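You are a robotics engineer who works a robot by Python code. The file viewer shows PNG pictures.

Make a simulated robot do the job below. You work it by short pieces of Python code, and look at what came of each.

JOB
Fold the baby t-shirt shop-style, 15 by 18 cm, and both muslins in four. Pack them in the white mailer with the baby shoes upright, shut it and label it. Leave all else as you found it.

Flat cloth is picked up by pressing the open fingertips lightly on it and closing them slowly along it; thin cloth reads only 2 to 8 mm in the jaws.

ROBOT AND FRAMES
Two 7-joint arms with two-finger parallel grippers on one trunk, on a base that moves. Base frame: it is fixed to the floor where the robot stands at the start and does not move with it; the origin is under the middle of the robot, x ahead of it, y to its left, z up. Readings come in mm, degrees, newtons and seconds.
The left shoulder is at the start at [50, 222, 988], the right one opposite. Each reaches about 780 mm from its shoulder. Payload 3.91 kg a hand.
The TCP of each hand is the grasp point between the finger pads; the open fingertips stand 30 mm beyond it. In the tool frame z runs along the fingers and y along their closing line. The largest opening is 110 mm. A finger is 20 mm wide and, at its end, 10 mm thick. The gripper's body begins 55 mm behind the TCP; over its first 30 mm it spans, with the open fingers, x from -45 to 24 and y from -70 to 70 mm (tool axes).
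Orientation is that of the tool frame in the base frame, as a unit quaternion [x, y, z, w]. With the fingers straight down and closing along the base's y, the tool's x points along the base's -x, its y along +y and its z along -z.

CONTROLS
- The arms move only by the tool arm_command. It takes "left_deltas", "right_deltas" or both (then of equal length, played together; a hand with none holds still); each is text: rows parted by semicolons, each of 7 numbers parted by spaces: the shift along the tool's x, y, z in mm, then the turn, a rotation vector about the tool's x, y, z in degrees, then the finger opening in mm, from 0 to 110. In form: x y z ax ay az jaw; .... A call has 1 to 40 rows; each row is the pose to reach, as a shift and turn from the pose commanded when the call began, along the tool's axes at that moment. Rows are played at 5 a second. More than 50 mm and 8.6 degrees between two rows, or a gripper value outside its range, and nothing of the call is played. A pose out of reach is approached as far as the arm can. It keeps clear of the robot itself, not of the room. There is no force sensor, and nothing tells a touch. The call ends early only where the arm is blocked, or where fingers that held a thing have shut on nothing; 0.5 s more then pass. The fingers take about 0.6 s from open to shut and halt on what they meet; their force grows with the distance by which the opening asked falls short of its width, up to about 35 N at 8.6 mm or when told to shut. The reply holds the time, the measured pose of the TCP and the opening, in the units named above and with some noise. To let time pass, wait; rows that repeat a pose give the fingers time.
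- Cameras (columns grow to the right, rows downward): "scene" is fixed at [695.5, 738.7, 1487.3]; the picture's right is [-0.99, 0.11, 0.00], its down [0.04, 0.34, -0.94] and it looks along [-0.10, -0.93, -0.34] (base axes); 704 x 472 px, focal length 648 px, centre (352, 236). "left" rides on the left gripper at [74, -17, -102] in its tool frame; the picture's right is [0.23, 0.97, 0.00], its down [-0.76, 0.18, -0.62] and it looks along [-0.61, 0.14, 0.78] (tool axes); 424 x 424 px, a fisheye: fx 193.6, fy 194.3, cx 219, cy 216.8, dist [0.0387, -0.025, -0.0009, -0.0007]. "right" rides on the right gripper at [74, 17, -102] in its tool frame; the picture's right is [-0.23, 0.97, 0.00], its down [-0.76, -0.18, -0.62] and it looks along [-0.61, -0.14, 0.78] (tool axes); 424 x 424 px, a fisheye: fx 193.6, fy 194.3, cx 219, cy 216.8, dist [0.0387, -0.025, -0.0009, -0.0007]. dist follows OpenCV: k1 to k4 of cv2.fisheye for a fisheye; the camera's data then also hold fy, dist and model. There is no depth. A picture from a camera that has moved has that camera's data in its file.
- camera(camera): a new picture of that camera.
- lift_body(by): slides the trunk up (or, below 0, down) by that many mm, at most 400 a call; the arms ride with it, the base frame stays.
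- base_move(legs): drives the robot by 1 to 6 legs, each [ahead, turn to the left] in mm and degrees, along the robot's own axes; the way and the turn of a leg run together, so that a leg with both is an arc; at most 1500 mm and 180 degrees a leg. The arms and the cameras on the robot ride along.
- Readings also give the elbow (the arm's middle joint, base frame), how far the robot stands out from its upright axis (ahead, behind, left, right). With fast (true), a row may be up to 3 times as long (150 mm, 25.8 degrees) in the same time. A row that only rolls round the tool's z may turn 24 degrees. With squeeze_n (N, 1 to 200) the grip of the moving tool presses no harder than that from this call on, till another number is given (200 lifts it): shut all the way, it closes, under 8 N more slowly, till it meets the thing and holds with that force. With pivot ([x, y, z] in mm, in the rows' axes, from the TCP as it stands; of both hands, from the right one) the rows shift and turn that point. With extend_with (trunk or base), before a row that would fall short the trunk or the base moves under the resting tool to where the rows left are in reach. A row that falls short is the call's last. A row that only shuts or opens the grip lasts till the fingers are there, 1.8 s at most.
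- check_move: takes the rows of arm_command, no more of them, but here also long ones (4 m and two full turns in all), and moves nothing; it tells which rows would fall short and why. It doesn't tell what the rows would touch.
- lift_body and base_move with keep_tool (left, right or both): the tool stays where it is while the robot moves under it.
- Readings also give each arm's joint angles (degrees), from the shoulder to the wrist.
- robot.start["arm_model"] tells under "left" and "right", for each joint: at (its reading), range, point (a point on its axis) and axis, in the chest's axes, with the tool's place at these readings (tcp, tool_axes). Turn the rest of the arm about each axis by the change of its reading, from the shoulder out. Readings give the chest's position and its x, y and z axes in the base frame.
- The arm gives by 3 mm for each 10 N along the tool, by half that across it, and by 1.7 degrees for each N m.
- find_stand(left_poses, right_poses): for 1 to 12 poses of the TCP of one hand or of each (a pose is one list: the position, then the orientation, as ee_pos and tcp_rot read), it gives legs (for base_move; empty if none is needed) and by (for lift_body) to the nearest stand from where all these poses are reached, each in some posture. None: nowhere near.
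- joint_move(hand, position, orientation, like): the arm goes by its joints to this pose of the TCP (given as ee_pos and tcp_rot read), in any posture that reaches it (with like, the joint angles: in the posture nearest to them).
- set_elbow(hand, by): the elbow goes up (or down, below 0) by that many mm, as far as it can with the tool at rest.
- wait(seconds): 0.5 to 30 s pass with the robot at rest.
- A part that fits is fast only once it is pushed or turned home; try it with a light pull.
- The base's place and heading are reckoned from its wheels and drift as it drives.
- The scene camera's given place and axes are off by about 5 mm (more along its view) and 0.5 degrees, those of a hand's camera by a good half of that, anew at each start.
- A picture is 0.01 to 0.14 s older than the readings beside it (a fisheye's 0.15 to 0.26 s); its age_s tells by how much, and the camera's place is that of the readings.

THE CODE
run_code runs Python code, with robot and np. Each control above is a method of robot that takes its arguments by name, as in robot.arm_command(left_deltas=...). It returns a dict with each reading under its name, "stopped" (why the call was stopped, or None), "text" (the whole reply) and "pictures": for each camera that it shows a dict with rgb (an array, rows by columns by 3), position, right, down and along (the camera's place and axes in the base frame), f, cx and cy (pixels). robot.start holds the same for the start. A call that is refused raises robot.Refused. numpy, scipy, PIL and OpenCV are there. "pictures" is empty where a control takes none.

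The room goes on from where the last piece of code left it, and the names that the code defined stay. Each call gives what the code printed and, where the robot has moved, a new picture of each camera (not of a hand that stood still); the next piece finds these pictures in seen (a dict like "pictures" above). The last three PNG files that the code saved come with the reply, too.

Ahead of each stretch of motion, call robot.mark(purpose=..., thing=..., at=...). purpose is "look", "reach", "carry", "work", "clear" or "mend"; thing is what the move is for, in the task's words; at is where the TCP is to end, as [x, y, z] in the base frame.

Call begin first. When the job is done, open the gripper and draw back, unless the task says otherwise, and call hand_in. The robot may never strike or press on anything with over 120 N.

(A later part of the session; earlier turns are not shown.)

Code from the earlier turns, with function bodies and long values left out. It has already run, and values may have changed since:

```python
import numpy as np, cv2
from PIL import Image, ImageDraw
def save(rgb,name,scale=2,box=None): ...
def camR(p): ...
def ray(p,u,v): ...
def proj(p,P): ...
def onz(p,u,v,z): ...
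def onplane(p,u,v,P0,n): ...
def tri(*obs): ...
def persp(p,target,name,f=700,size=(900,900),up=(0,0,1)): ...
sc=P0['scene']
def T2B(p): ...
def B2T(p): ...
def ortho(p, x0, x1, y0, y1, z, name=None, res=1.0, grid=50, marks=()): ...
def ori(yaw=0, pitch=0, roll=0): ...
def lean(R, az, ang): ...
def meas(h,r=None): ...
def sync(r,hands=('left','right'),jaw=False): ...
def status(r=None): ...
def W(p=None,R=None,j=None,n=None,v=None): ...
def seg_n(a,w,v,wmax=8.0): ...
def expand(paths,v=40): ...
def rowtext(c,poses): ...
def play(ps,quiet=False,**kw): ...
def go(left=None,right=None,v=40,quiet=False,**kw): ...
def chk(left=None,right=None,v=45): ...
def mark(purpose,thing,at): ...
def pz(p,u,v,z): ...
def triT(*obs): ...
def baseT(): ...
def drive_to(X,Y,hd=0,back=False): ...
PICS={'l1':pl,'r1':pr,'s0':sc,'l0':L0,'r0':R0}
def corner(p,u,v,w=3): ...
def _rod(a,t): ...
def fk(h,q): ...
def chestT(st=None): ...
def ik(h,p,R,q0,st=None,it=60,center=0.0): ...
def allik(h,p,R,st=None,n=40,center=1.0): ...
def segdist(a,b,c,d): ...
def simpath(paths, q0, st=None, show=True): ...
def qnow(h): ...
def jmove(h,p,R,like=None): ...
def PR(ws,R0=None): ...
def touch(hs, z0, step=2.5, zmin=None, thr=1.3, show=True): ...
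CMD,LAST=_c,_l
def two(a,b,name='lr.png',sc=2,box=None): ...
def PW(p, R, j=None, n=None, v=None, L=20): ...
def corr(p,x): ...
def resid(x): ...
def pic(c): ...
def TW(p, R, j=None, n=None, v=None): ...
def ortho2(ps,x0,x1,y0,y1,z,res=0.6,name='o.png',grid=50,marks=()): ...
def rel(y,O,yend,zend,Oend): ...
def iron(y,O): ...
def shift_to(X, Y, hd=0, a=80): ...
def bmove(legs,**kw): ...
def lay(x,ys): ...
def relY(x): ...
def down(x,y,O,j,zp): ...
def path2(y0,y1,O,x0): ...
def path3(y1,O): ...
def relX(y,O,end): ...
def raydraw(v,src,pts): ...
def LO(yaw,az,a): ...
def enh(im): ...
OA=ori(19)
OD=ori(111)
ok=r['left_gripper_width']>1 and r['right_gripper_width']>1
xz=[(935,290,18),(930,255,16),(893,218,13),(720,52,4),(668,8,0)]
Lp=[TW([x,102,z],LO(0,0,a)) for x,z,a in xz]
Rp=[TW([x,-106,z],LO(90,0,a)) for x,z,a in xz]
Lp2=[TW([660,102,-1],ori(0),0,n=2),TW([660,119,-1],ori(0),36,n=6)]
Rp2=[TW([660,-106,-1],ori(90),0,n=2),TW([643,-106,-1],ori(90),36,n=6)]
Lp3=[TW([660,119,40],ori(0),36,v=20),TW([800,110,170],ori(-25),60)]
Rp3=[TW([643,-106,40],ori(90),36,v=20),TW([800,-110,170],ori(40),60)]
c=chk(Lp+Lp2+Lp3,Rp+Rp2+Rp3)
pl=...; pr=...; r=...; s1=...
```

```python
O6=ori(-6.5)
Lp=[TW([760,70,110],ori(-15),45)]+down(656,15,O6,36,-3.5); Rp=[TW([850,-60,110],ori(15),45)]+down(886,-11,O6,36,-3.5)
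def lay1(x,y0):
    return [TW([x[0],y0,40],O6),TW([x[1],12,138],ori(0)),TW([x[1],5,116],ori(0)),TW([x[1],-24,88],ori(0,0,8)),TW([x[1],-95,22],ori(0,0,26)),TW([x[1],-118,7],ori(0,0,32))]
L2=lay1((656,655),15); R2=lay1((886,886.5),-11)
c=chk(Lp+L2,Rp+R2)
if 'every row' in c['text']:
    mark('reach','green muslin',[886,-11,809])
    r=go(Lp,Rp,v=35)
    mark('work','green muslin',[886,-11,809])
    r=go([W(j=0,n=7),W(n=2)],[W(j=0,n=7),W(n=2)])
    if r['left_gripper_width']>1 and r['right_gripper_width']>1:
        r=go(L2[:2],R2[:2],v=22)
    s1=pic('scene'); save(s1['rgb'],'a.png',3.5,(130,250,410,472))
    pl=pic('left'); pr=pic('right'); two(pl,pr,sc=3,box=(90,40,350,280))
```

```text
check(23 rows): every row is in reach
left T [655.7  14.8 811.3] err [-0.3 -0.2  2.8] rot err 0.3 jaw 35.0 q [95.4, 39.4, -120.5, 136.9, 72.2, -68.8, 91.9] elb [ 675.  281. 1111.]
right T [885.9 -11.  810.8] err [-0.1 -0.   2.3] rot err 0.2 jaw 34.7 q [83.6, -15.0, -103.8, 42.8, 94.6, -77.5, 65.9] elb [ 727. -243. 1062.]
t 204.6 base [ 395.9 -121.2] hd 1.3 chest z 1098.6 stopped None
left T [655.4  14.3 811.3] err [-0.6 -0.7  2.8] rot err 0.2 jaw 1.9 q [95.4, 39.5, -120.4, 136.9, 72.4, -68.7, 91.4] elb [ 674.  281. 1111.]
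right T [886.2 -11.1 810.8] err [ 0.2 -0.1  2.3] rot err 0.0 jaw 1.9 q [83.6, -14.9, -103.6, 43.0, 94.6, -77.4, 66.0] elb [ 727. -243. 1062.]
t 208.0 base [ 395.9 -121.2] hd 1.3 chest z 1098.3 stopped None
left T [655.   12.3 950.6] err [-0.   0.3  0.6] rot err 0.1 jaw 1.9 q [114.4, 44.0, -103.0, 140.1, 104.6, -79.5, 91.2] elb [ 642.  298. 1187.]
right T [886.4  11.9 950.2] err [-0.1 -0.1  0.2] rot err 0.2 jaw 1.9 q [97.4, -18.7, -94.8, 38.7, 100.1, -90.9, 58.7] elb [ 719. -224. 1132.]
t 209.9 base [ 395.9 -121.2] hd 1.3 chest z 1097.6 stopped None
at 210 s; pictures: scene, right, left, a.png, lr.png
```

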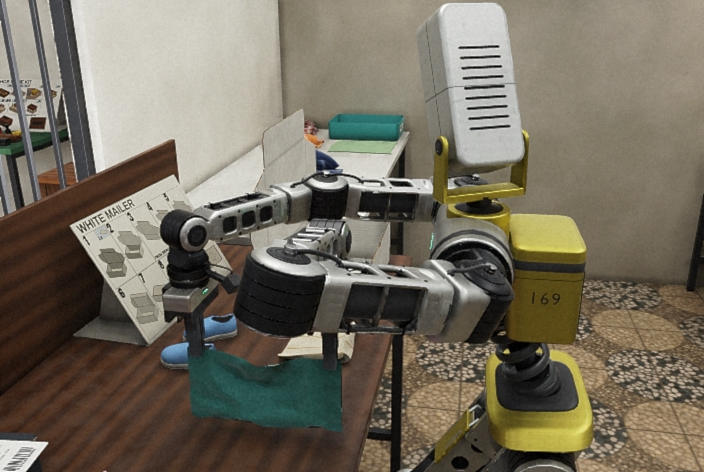

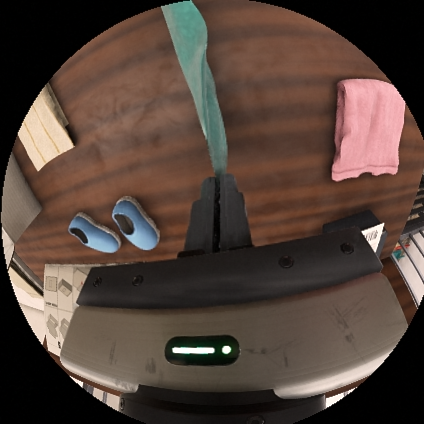

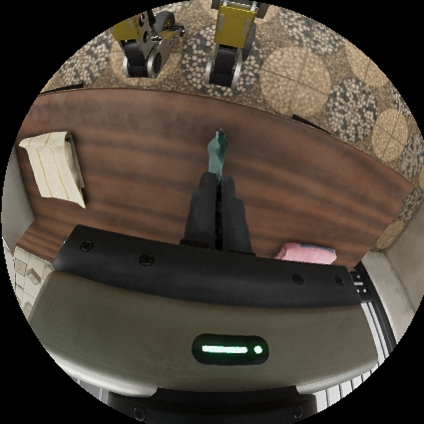

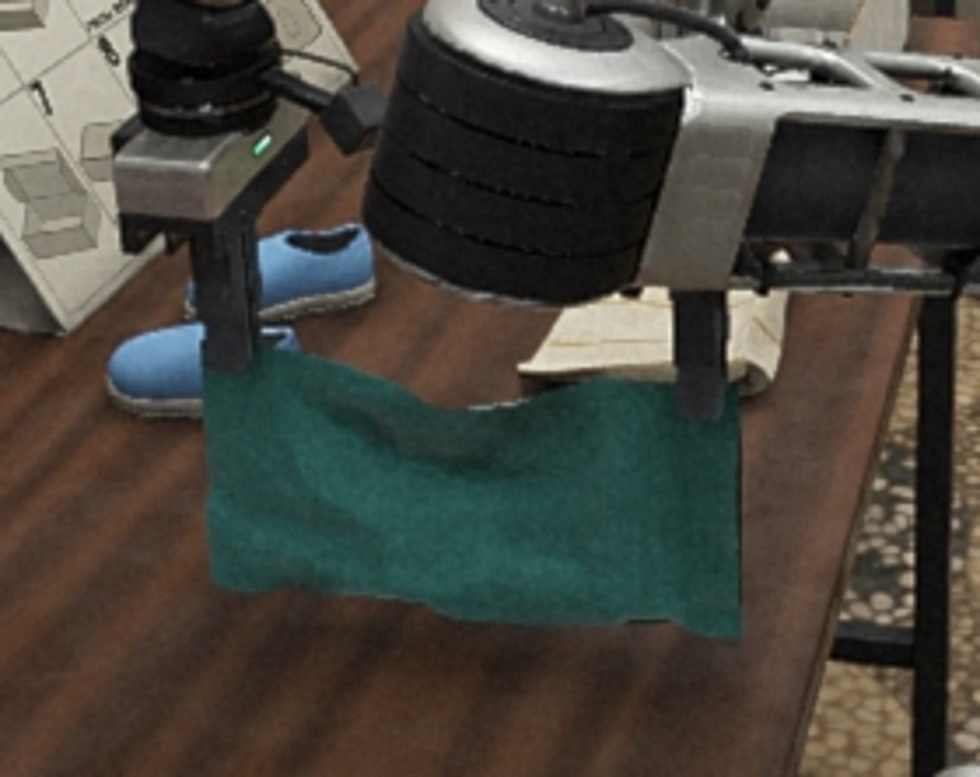

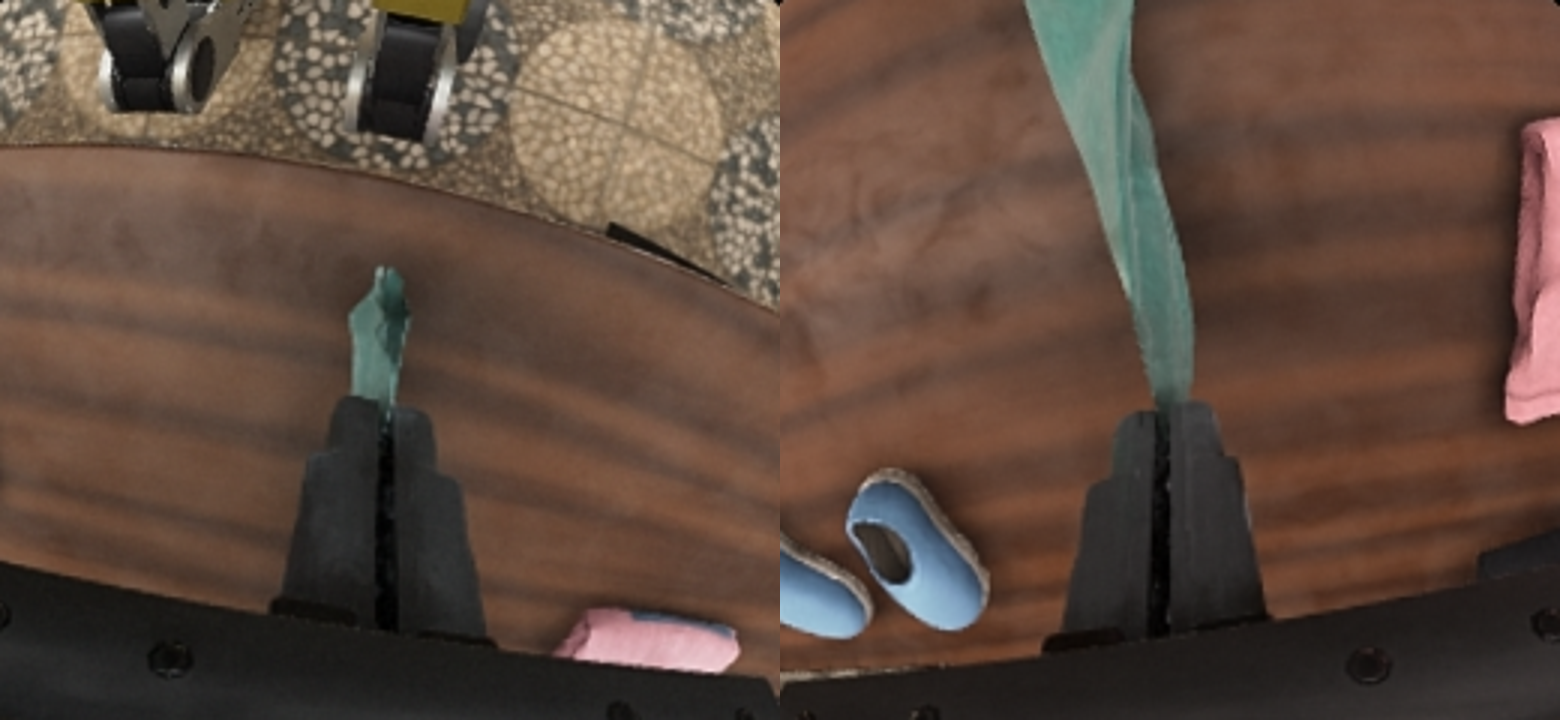

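```python
L2=lay1((656,648),15); R2=lay1((886,886.5),-11)
r=go(L2[1:],R2[1:],v=20)
mark('clear','green muslin',[790,-160,930])
def relY2(x): return [W(j=16,n=3),TW([x,-146,12],ori(0,0,28),18,v=12),TW([x,-146,50],ori(0,0,15),24)]
r=go(relY2(648)+[TW([750,50,120],ori(-70),40)],relY2(886.5)+[TW([790,-165,120],ori(70),40)],v=35)
pl=pic('left'); pr=pic('right'); s1=pic('scene')
ortho2([pl,pr],590,940,-190,70,785,res=0.45,grid=25)
persp(s1,T2B([770,-60,790]),'a.png',f=2800,size=(1100,550))
```

```text
left T [ 647.3 -133.8  814.9] err [-0.7  0.1  0.5] rot err 0.3 jaw 1.9 q [95.2, -15.9, -117.1, 98.6, 102.1, -91.1, 108.7] elb [ 721.    8. 1115.]
right T [ 886.3 -134.4  813.8] err [-0.2 -0.5 -0.6] rot err 0.2 jaw 1.9 q [74.8, 28.1, -90.8, 82.2, 98.7, -54.6, 48.4] elb [ 714. -461. 1027.]
t 214.3 base [ 395.9 -121.2] hd 1.3 chest z 1098.8 stopped None
left T [750.5  50.2 931.8] err [ 0.5  0.2 -0.2] rot err 0.5 jaw 40.8 q [106.0, 48.6, -103.2, 122.3, 98.7, -83.4, 0.3] elb [ 638.  315. 1151.]
right T [ 790.5 -165.2  932.2] err [ 0.5 -0.2  0.2] rot err 0.3 jaw 41.1 q [98.4, 24.9, -94.9, 105.3, 97.0, -87.1, 11.1] elb [ 728. -446. 1136.]
t 218.6 base [ 395.9 -121.2] hd 1.3 chest z 1097.4 stopped None
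at 219 s; pictures: scene, right, left, o.png, a.png
```

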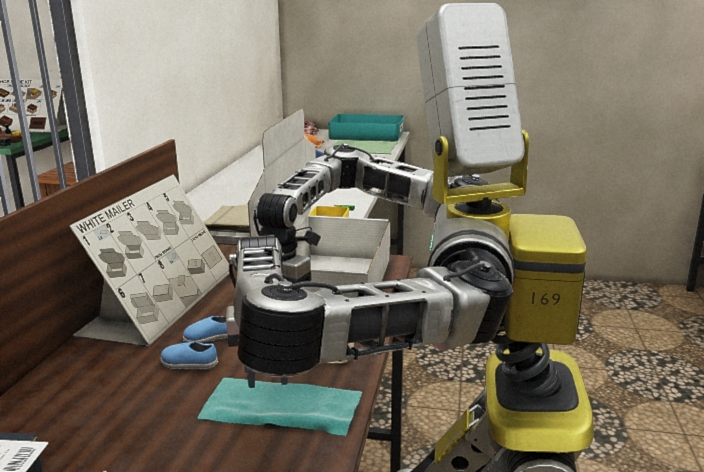

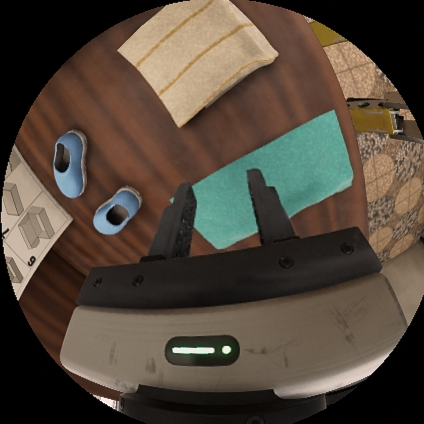

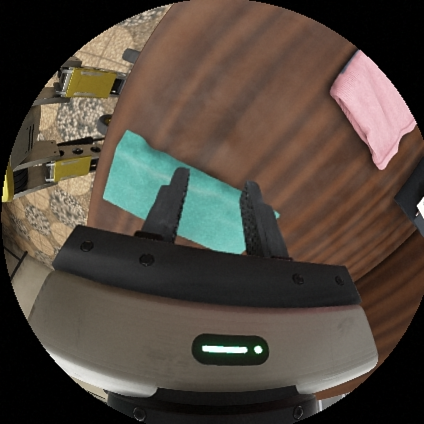

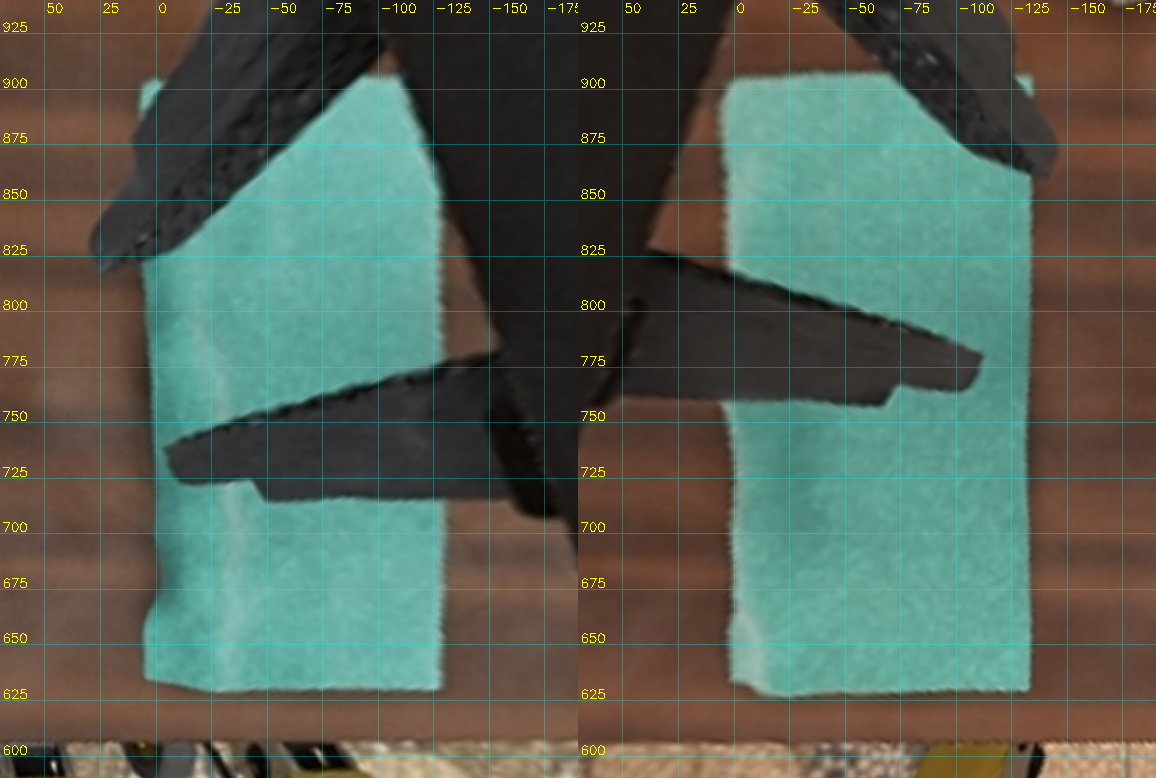

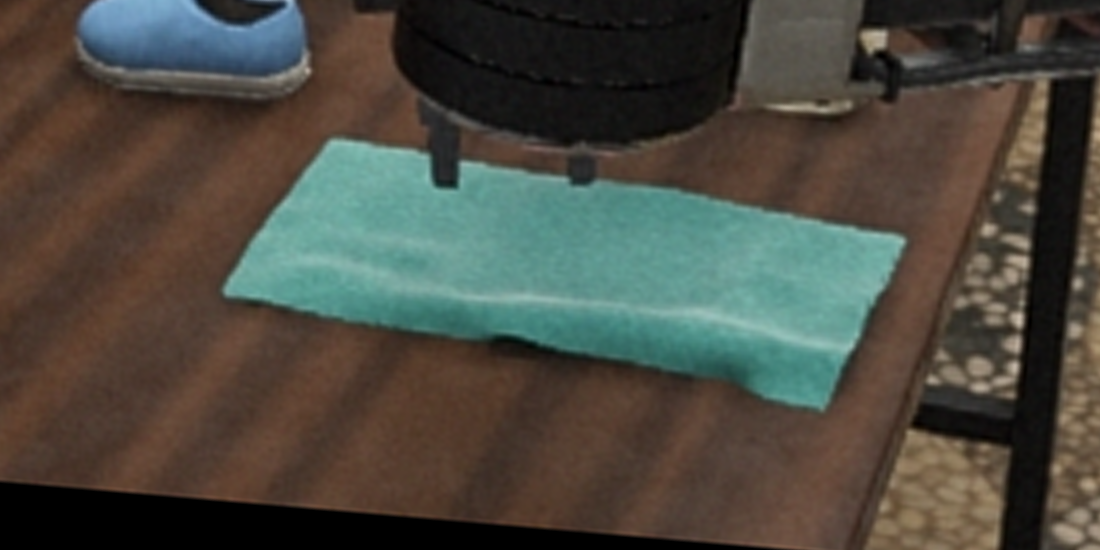

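```python
OL=lean(ori(-90),-90,9); OR=lean(ori(90),90,9)
Lp=down(768,-13,OL,42,-1.5); Rp=down(768,-114,OR,42,-1.5)
def path4(y,O): return [TW([768,y,40],O),TW([790,y,138],O),TW([885,y,142],O),TW([880,y,116],O),TW([852,y,88],lean(O,0,10)),TW([780,y,22],lean(O,0,32)),TW([752,y,11],lean(O,0,42))]
L2=path4(-13,OL); R2=path4(-115,OR)
c=chk(Lp+L2,Rp+R2)
if 'every row' in c['text']:
    mark('reach','green muslin',[768,-114,811])
    r=go(Lp,Rp)
    mark('work','green muslin',[768,-114,811])
    r=go([W(j=0,n=8),W(n=2)],[W(j=0,n=8),W(n=2)])
    if r['left_gripper_width']>1 and r['right_gripper_width']>1:
        r=go(L2[:2],R2[:2],v=22)
    s1=pic('scene'); save(s1['rgb'],'a.png',3.5,(130,250,410,472))
    pl=pic('left'); pr=pic('right'); two(pl,pr,sc=3,box=(90,40,350,280))
```

```text
check(23 rows): every row is in reach
left T [768.3  -8.6 812.8] err [ 0.3 -0.3  2.7] rot err 0.3 jaw 40.6 q [88.8, 39.5, -108.4, 113.8, 83.6, -64.3, -16.6] elb [ 675.  280. 1088.]
right T [ 767.5 -119.3  812.1] err [-0.5 -0.6  2. ] rot err 0.1 jaw 41.1 q [83.6, 21.3, -102.0, 105.3, 80.7, -69.0, -3.2] elb [ 733. -428. 1063.]
t 220.3 base [ 395.9 -121.2] hd 1.3 chest z 1099.0 stopped None
left T [768.2  -8.7 812.9] err [ 0.2 -0.4  2.8] rot err 0.1 jaw 2.9 q [88.7, 39.7, -108.2, 113.8, 83.9, -64.3, -16.7] elb [ 675.  280. 1087.]
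right T [ 767.8 -118.7  812. ] err [-0.2 -0.   1.9] rot err 0.3 jaw 2.6 q [83.6, 21.3, -101.9, 105.1, 80.8, -69.0, -3.5] elb [ 734. -427. 1063.]
t 223.5 base [ 395.9 -121.2] hd 1.3 chest z 1098.7 stopped None
left T [790.3  -8.2 949.8] err [0.3 0.1 0.2] rot err 0.3 jaw 2.9 q [102.4, 40.4, -97.1, 111.4, 102.6, -79.2, -21.4] elb [ 668.  282. 1147.]
right T [ 789.9 -119.8  950.5] err [-0.1 -0.1  0.9] rot err 0.2 jaw 2.4 q [96.7, 22.3, -90.1, 103.2, 97.9, -82.1, -7.9] elb [ 732. -433. 1131.]
t 225.4 base [ 395.9 -121.2] hd 1.3 chest z 1097.9 stopped None
at 226 s; pictures: scene, right, left, a.png, lr.png
```

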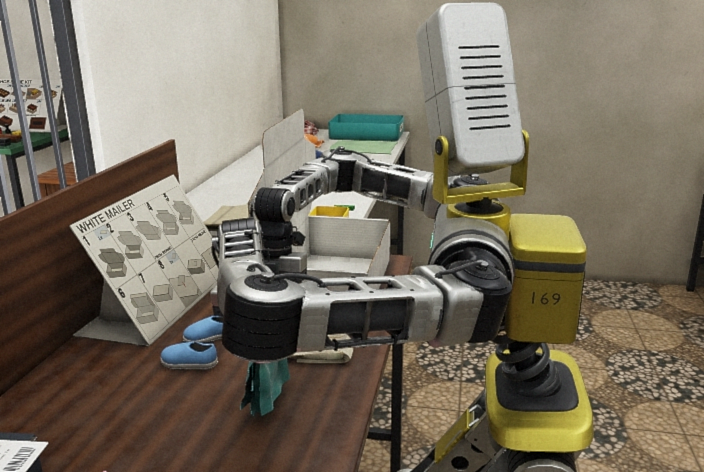

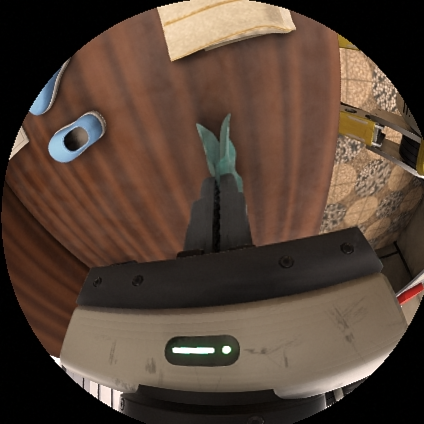

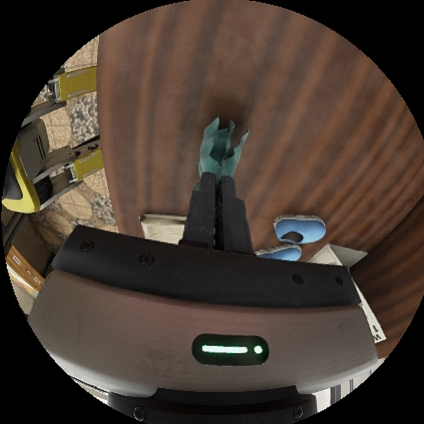

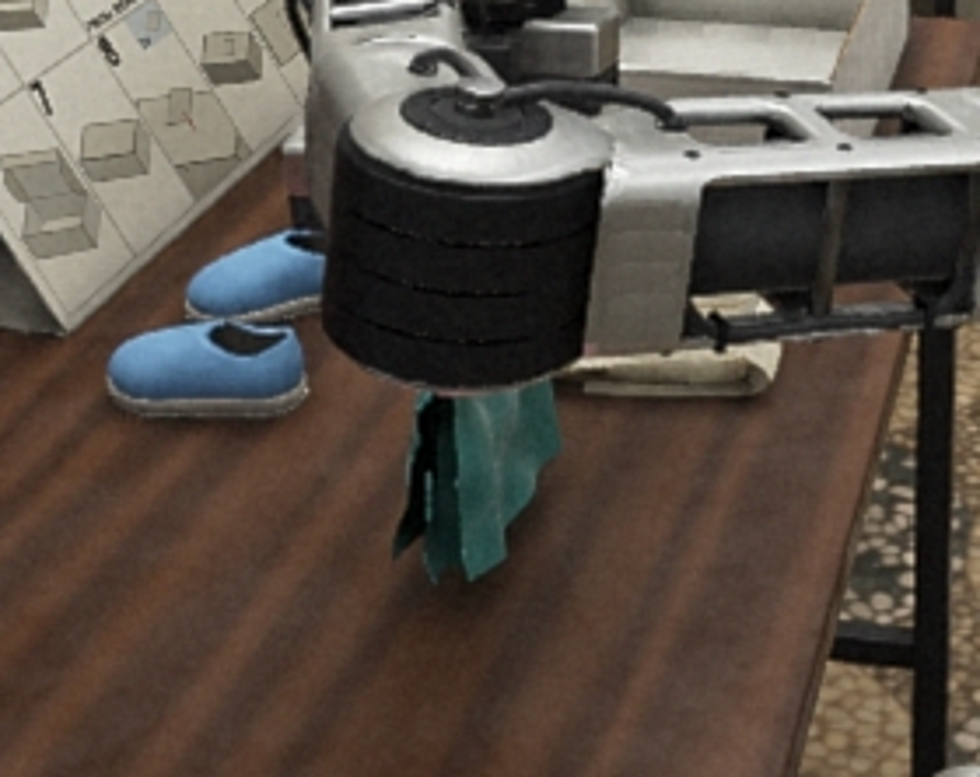

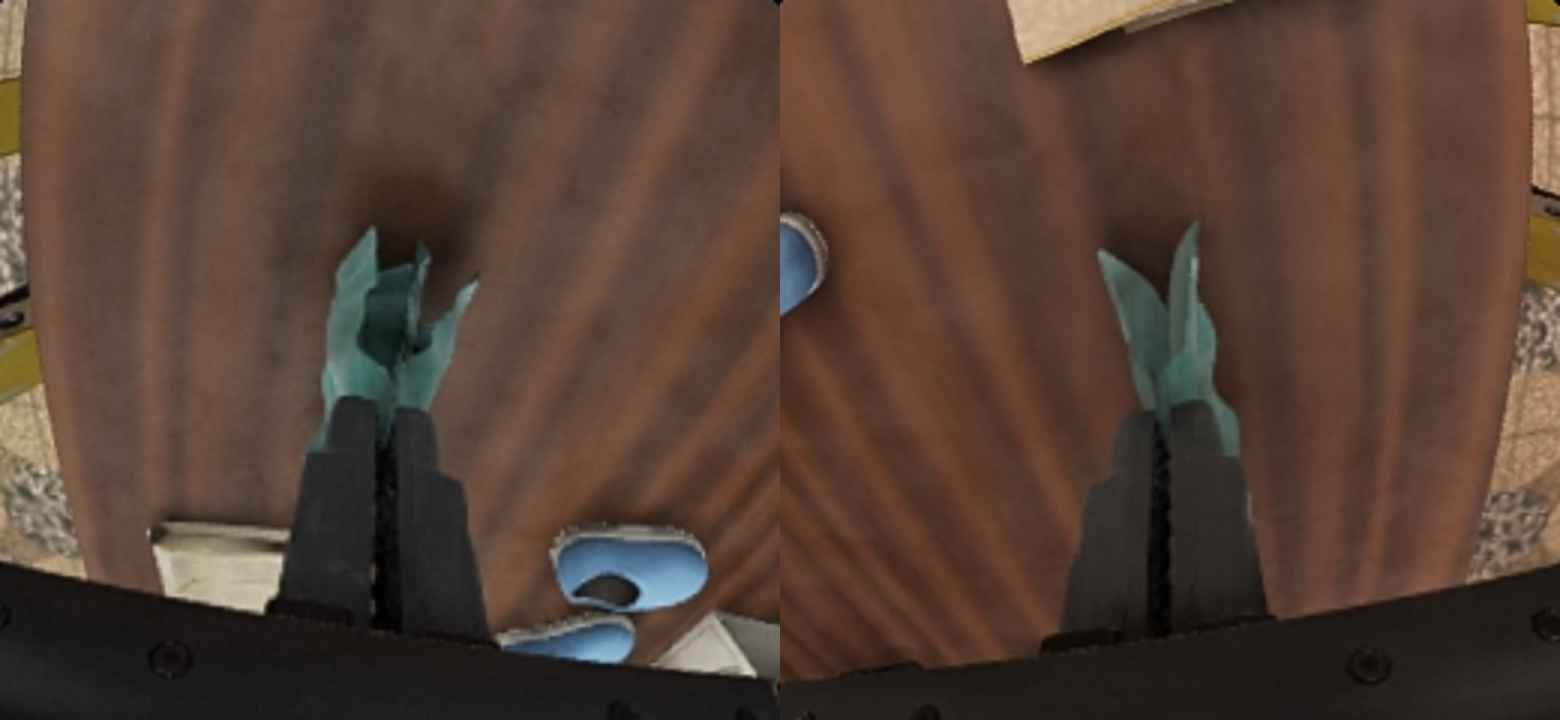

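```python
r=go(L2[2:],R2[2:],v=20)
mark('clear','green muslin',[760,-150,950])
def rel4(y,O): return [TW([750,y,15],lean(O,0,42),14,n=3),TW([722,y,24],lean(O,0,40),16,v=12),TW([715,y,60],lean(O,0,25),24)]
r=go(rel4(-13,OL)+[TW([780,110,150],ori(-70),50)],rel4(-115,OR)+[TW([800,-150,150],ori(50),50)],v=35)
pl=pic('left'); pr=pic('right'); s1=pic('scene'); PICS['l18']=pl; PICS['r18']=pr
ortho2([pl,pr],690,940,-170,50,787,res=0.35,grid=25)
persp(s1,T2B([800,-150,790]),'a.png',f=3000,size=(1100,650))
```

```text
left T [732.   -8.8 815. ] err [-0.1 -0.4 -0. ] rot err 0.3 jaw 2.9 q [78.4, 42.0, -119.0, 140.9, 11.6, -80.2, 21.0] elb [ 660.  290. 1040.]
right T [ 732.1 -120.3  814.8] err [-0.1 -0.6 -0.2] rot err 0.3 jaw 2.6 q [82.7, 12.9, -117.8, 129.0, 25.5, -90.0, 36.2] elb [ 740. -387. 1049.]
t 231.2 base [ 395.9 -121.2] hd 1.3 chest z 1096.1 stopped None
NOTE ['left hand out of reach, approached as far as the arm can: row 5 (row 5: joint 4 at its end (1 is at the shoulder); short by 6.0 mm and 0.0 degrees)']
left T [717.5  -8.8 822.7] err [ -62.5 -118.8 -139.3] rot err 47.6 jaw 14.7 q [78.4, 41.9, -119.2, 143.7, 12.1, -82.5, 21.9] elb [ 660.  290. 1042.]
right T [ 711.5 -120.1  825.9] err [ -88.5   29.9 -136.1] rot err 59.6 jaw 14.1 q [82.2, 11.7, -116.5, 132.3, 27.1, -93.8, 37.3] elb [ 741. -381. 1050.]
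t 232.6 base [ 395.9 -121.2] hd 1.3 chest z 1098.7 stopped None
at 233 s; pictures: scene, right, left, o.png, a.png
```

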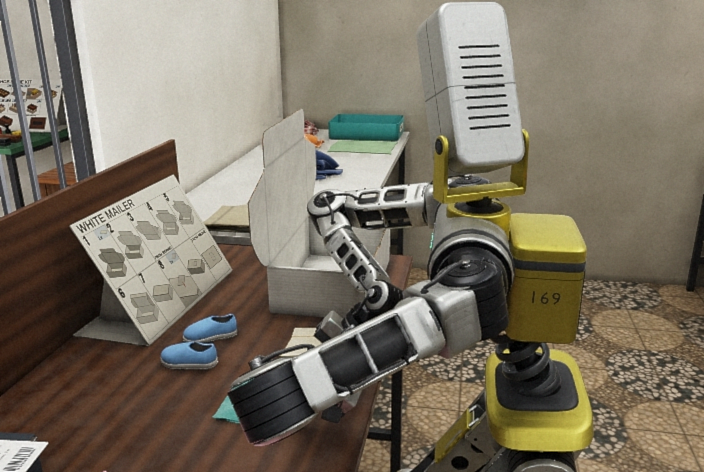

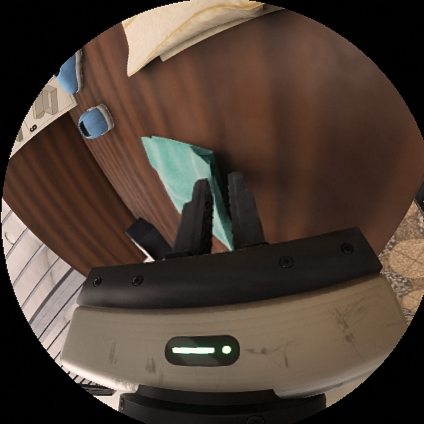

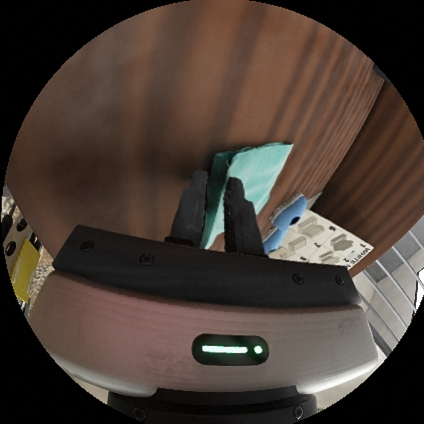

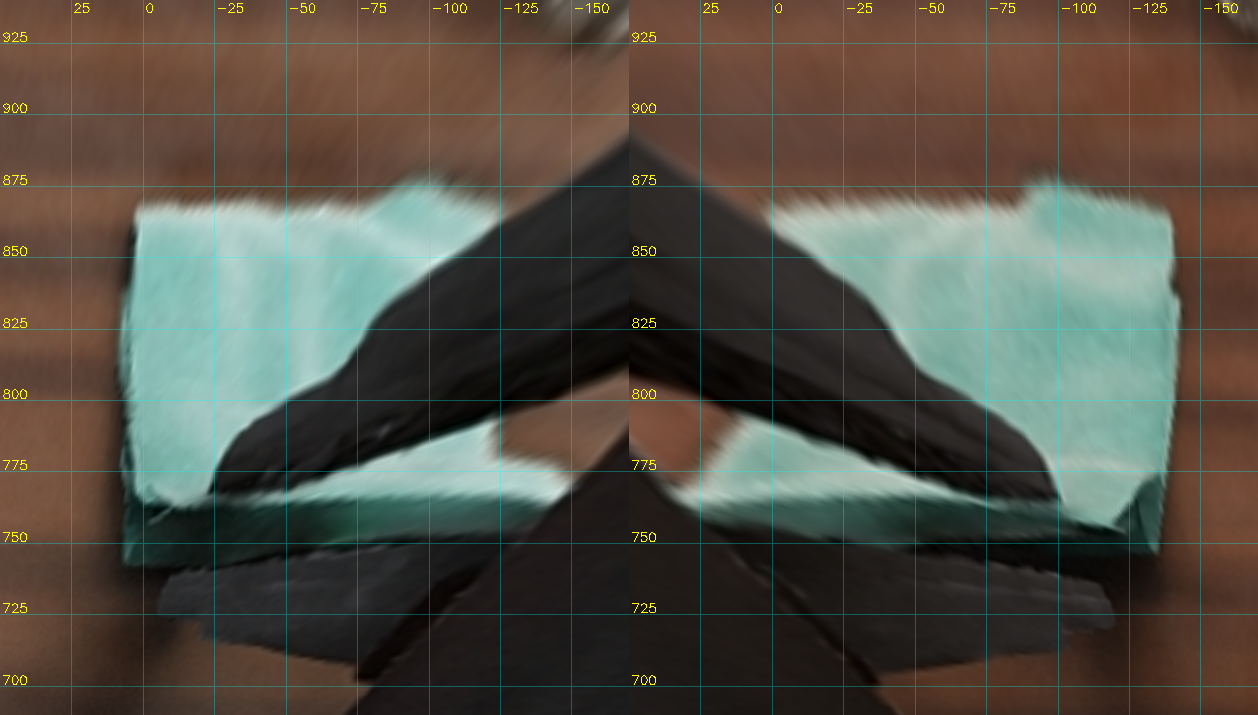

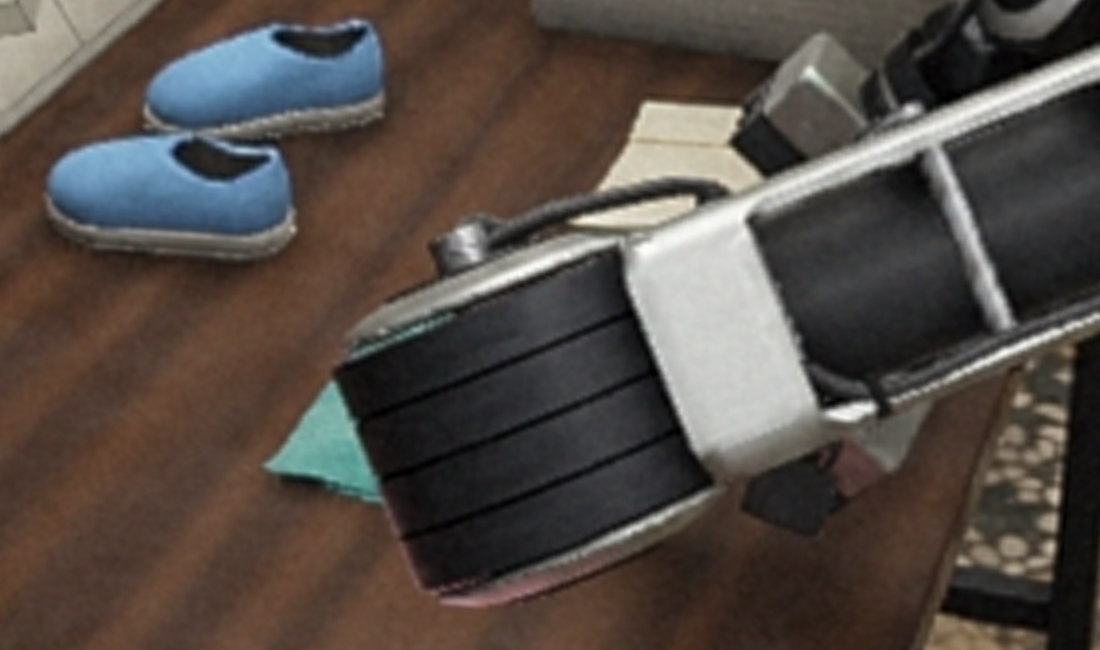

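```python
src=open('lib2.py').read()
i0=src.index('def play('); i1=src.index('def go(')
newplay=src[i0:i1].replace("if r['stopped']:","if r['stopped'] or any('out of reach' in l or 'short' in l for l in extra):").replace("sync(r,tuple(ps));","sync(r,tuple(ps),jaw=False); print('jaw cmd may be stale');")
exec(newplay)
sync(LAST['r'],jaw=True)
Lp=[TW([738,-11,60],lean(OL,0,25),22),TW([780,110,150],ori(-70),50)]; Rp=[TW([733,-117,60],lean(OR,0,25),22),TW([800,-150,150],ori(50),50)]
c=chk(Lp,Rp)
if 'every row' in c['text']:
    mark('clear','green muslin',[800,-150,962])
    r=go(Lp,Rp,v=35)
    pl=pic('left'); pr=pic('right'); s1=pic('scene'); PICS['l18']=pl; PICS['r18']=pr
    ortho2([pl,pr],690,940,-170,50,787,res=0.35,grid=25)
    persp(s1,T2B([800,-150,790]),'a.png',f=3000,size=(1100,650))
```

```text
check(10 rows): every row is in reach
left T [780.7 109.9 962.3] err [ 0.7 -0.1  0.3] rot err 0.6 jaw 49.8 q [107.6, 56.2, -100.1, 115.0, 101.1, -90.2, -13.8] elb [ 608.  340. 1148.]
right T [ 801.  -150.9  961.6] err [ 1.  -0.9 -0.4] rot err 0.7 jaw 49.9 q [94.4, 21.7, -84.9, 100.0, 95.7, -95.9, 30.6] elb [ 734. -430. 1120.]
t 235.1 base [ 395.9 -121.2] hd 1.3 chest z 1096.5 stopped None
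at 235 s; pictures: scene, right, left, o.png, a.png
```

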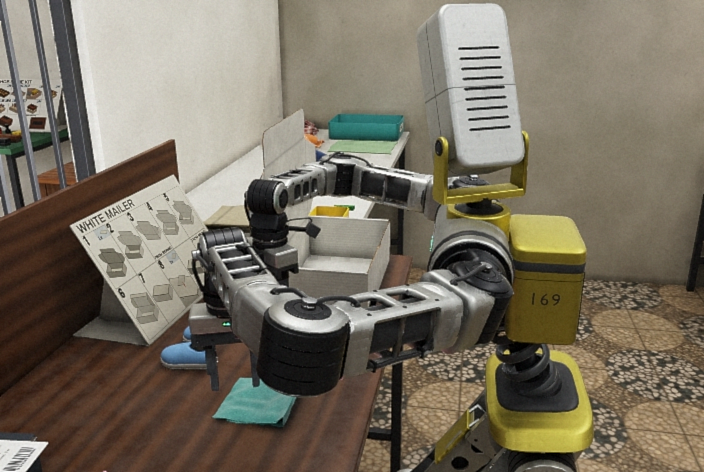

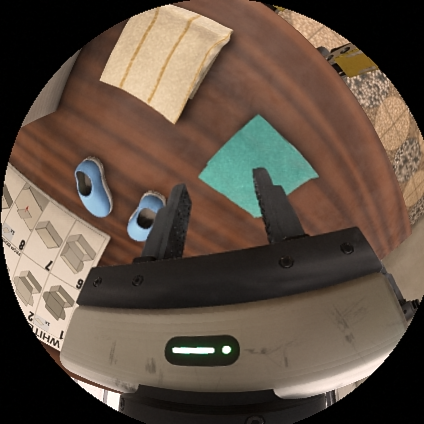

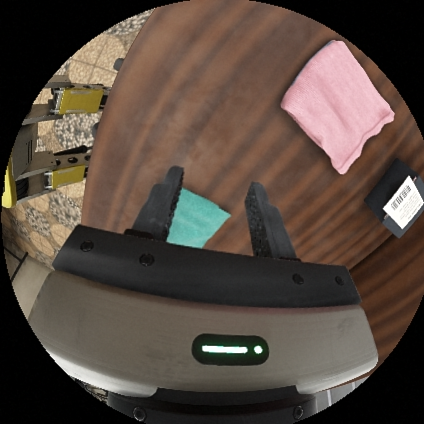

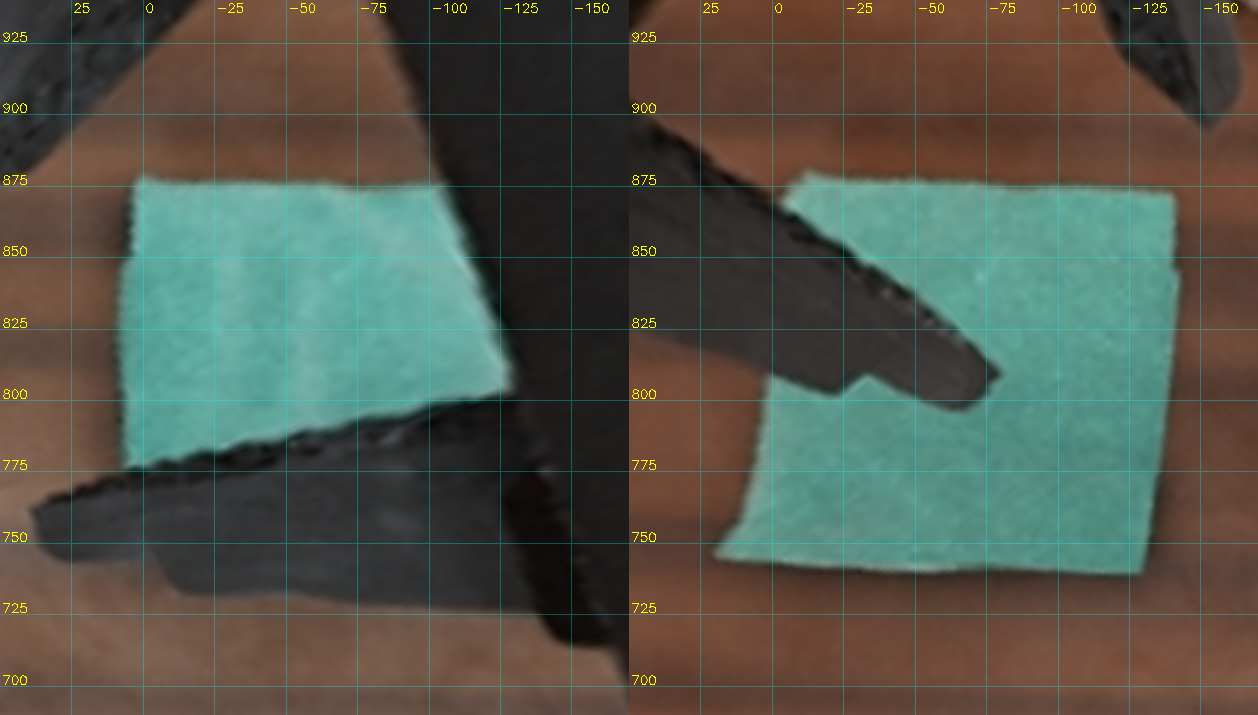

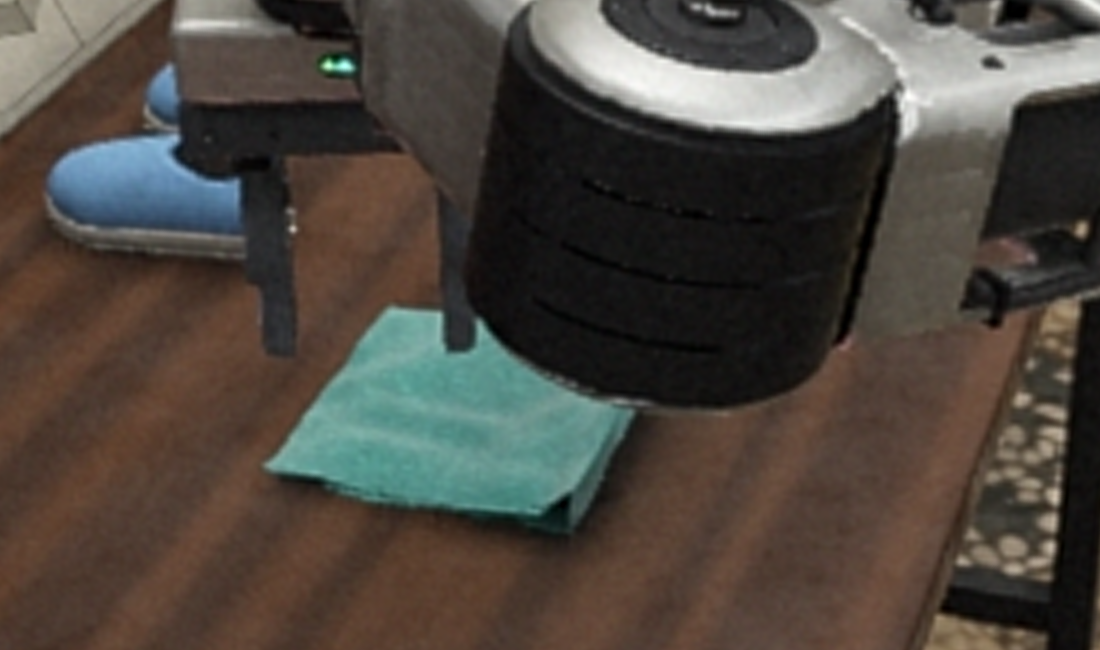

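```python
acc=np.mean([pic('scene')['rgb'].astype(float) for i in range(4)],0)
save(sc['rgb'],'a.png',4.5,(230,95,420,335))
z0=781
fl=pz(sc,918/2.5,800/2.5,z0); bl=pz(sc,676/2.5,781/2.5,z0); print('bottom',fl,bl)
Yl=(fl[1]+bl[1])/2
def onY(p,u,v,Y): return B2T(onplane(p,u,v,T2B([0,Y,0]),T2B([0,1,0])))
def onX(p,u,v,X): return B2T(onplane(p,u,v,T2B([X,0,0]),T2B([1,0,0])))
a=onY(sc,921/2.5,684/2.5,Yl); b=onY(sc,669/2.5,667/2.5,Yl); print('rim left',a,b)
zr=(a[2]+b[2])/2
print('rim right',pz(sc,972/2.5,548/2.5,zr),pz(sc,773/2.5,540/2.5,zr))
ortho2([pl],780,1020,130,370,792,res=0.35,grid=25)
persp(PICS['r12'],T2B([780,-520,850]),'b.png',f=420,size=(900,800),up=tuple(T2B([1,0,0])))
```

```text
bottom [ 665.5 -444.9  781. ] [ 901.2 -442.4  781. ]
rim left [ 663.4 -443.6  900.3] [ 903.1 -443.6  899.3]
rim right [ 667.1 -843.5  899.8] [ 898.  -831.4  899.8]
at 235 s; pictures: a.png, o.png, b.png
```

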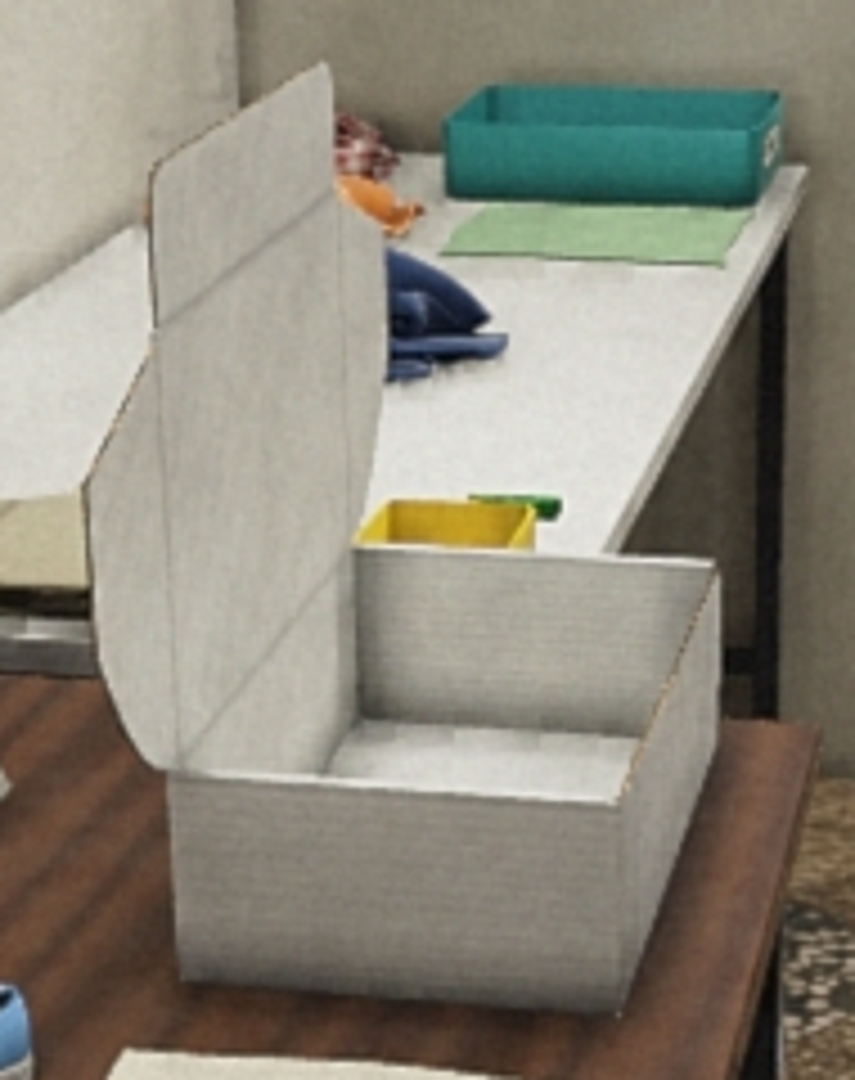

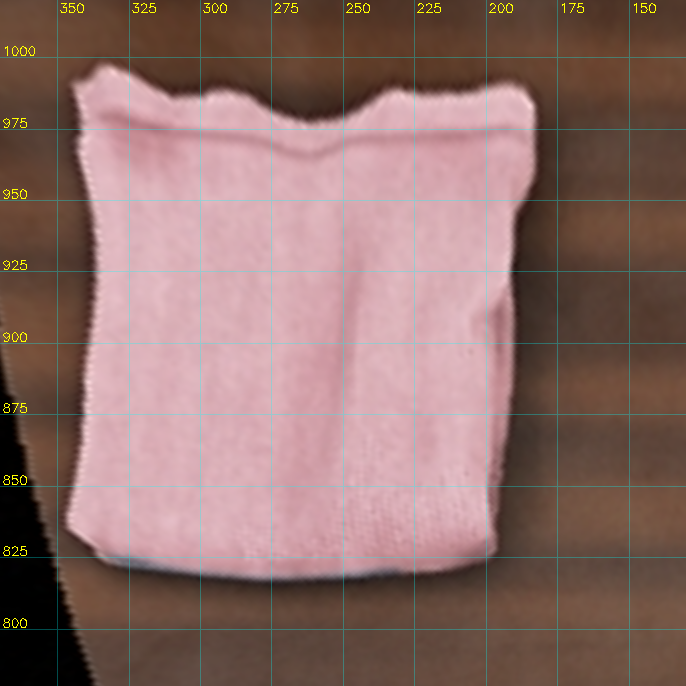

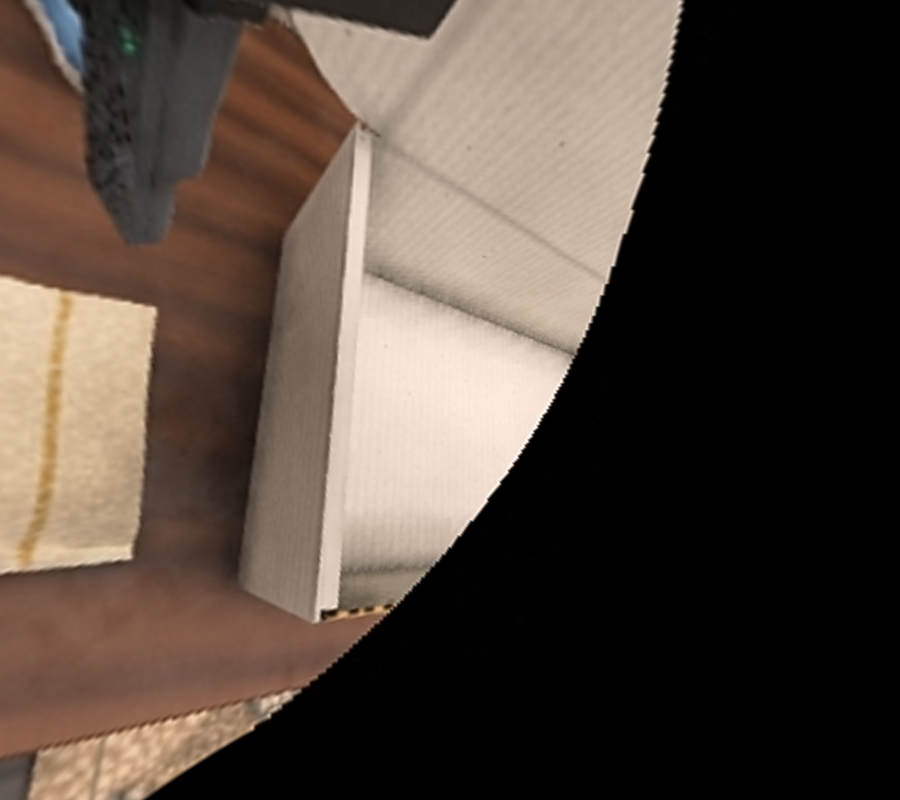

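```python
OT=ori(-90)
mark('reach','baby t-shirt',[835,269,815])
Lp=[TW([835,269,45],OT,32)]; Rp=[W([700,-250,1060],ori(30),50)]
c=chk(Lp,Rp)
r=go(Lp,Rp,v=35)
pl=pic('left')
ortho2([pl],780,1020,150,390,790,res=0.3,grid=10)
for u in (0,):
    persp(pl,T2B([860,280,790]),'a.png',f=600,size=(800,700))
```

```text
check(5 rows): every row is in reach
left T [836.4 269.  856.1] err [ 1.4  0.  -0.9] rot err 0.3 jaw 31.7 q [94.5, 65.7, -105.7, 91.6, 91.7, -78.7, -66.1] elb [ 571.  366. 1103.]
right T [ 700.8 -250.9 1059. ] err [ 0.8 -0.9 -1. ] rot err 0.4 jaw 49.9 q [106.7, 42.9, -74.4, 124.6, 116.0, -104.0, 58.4] elb [ 674. -527. 1169.]
t 236.9 base [ 395.9 -121.2] hd 1.3 chest z 1097.9 stopped None
at 237 s; pictures: scene, right, left, o.png, a.png
```

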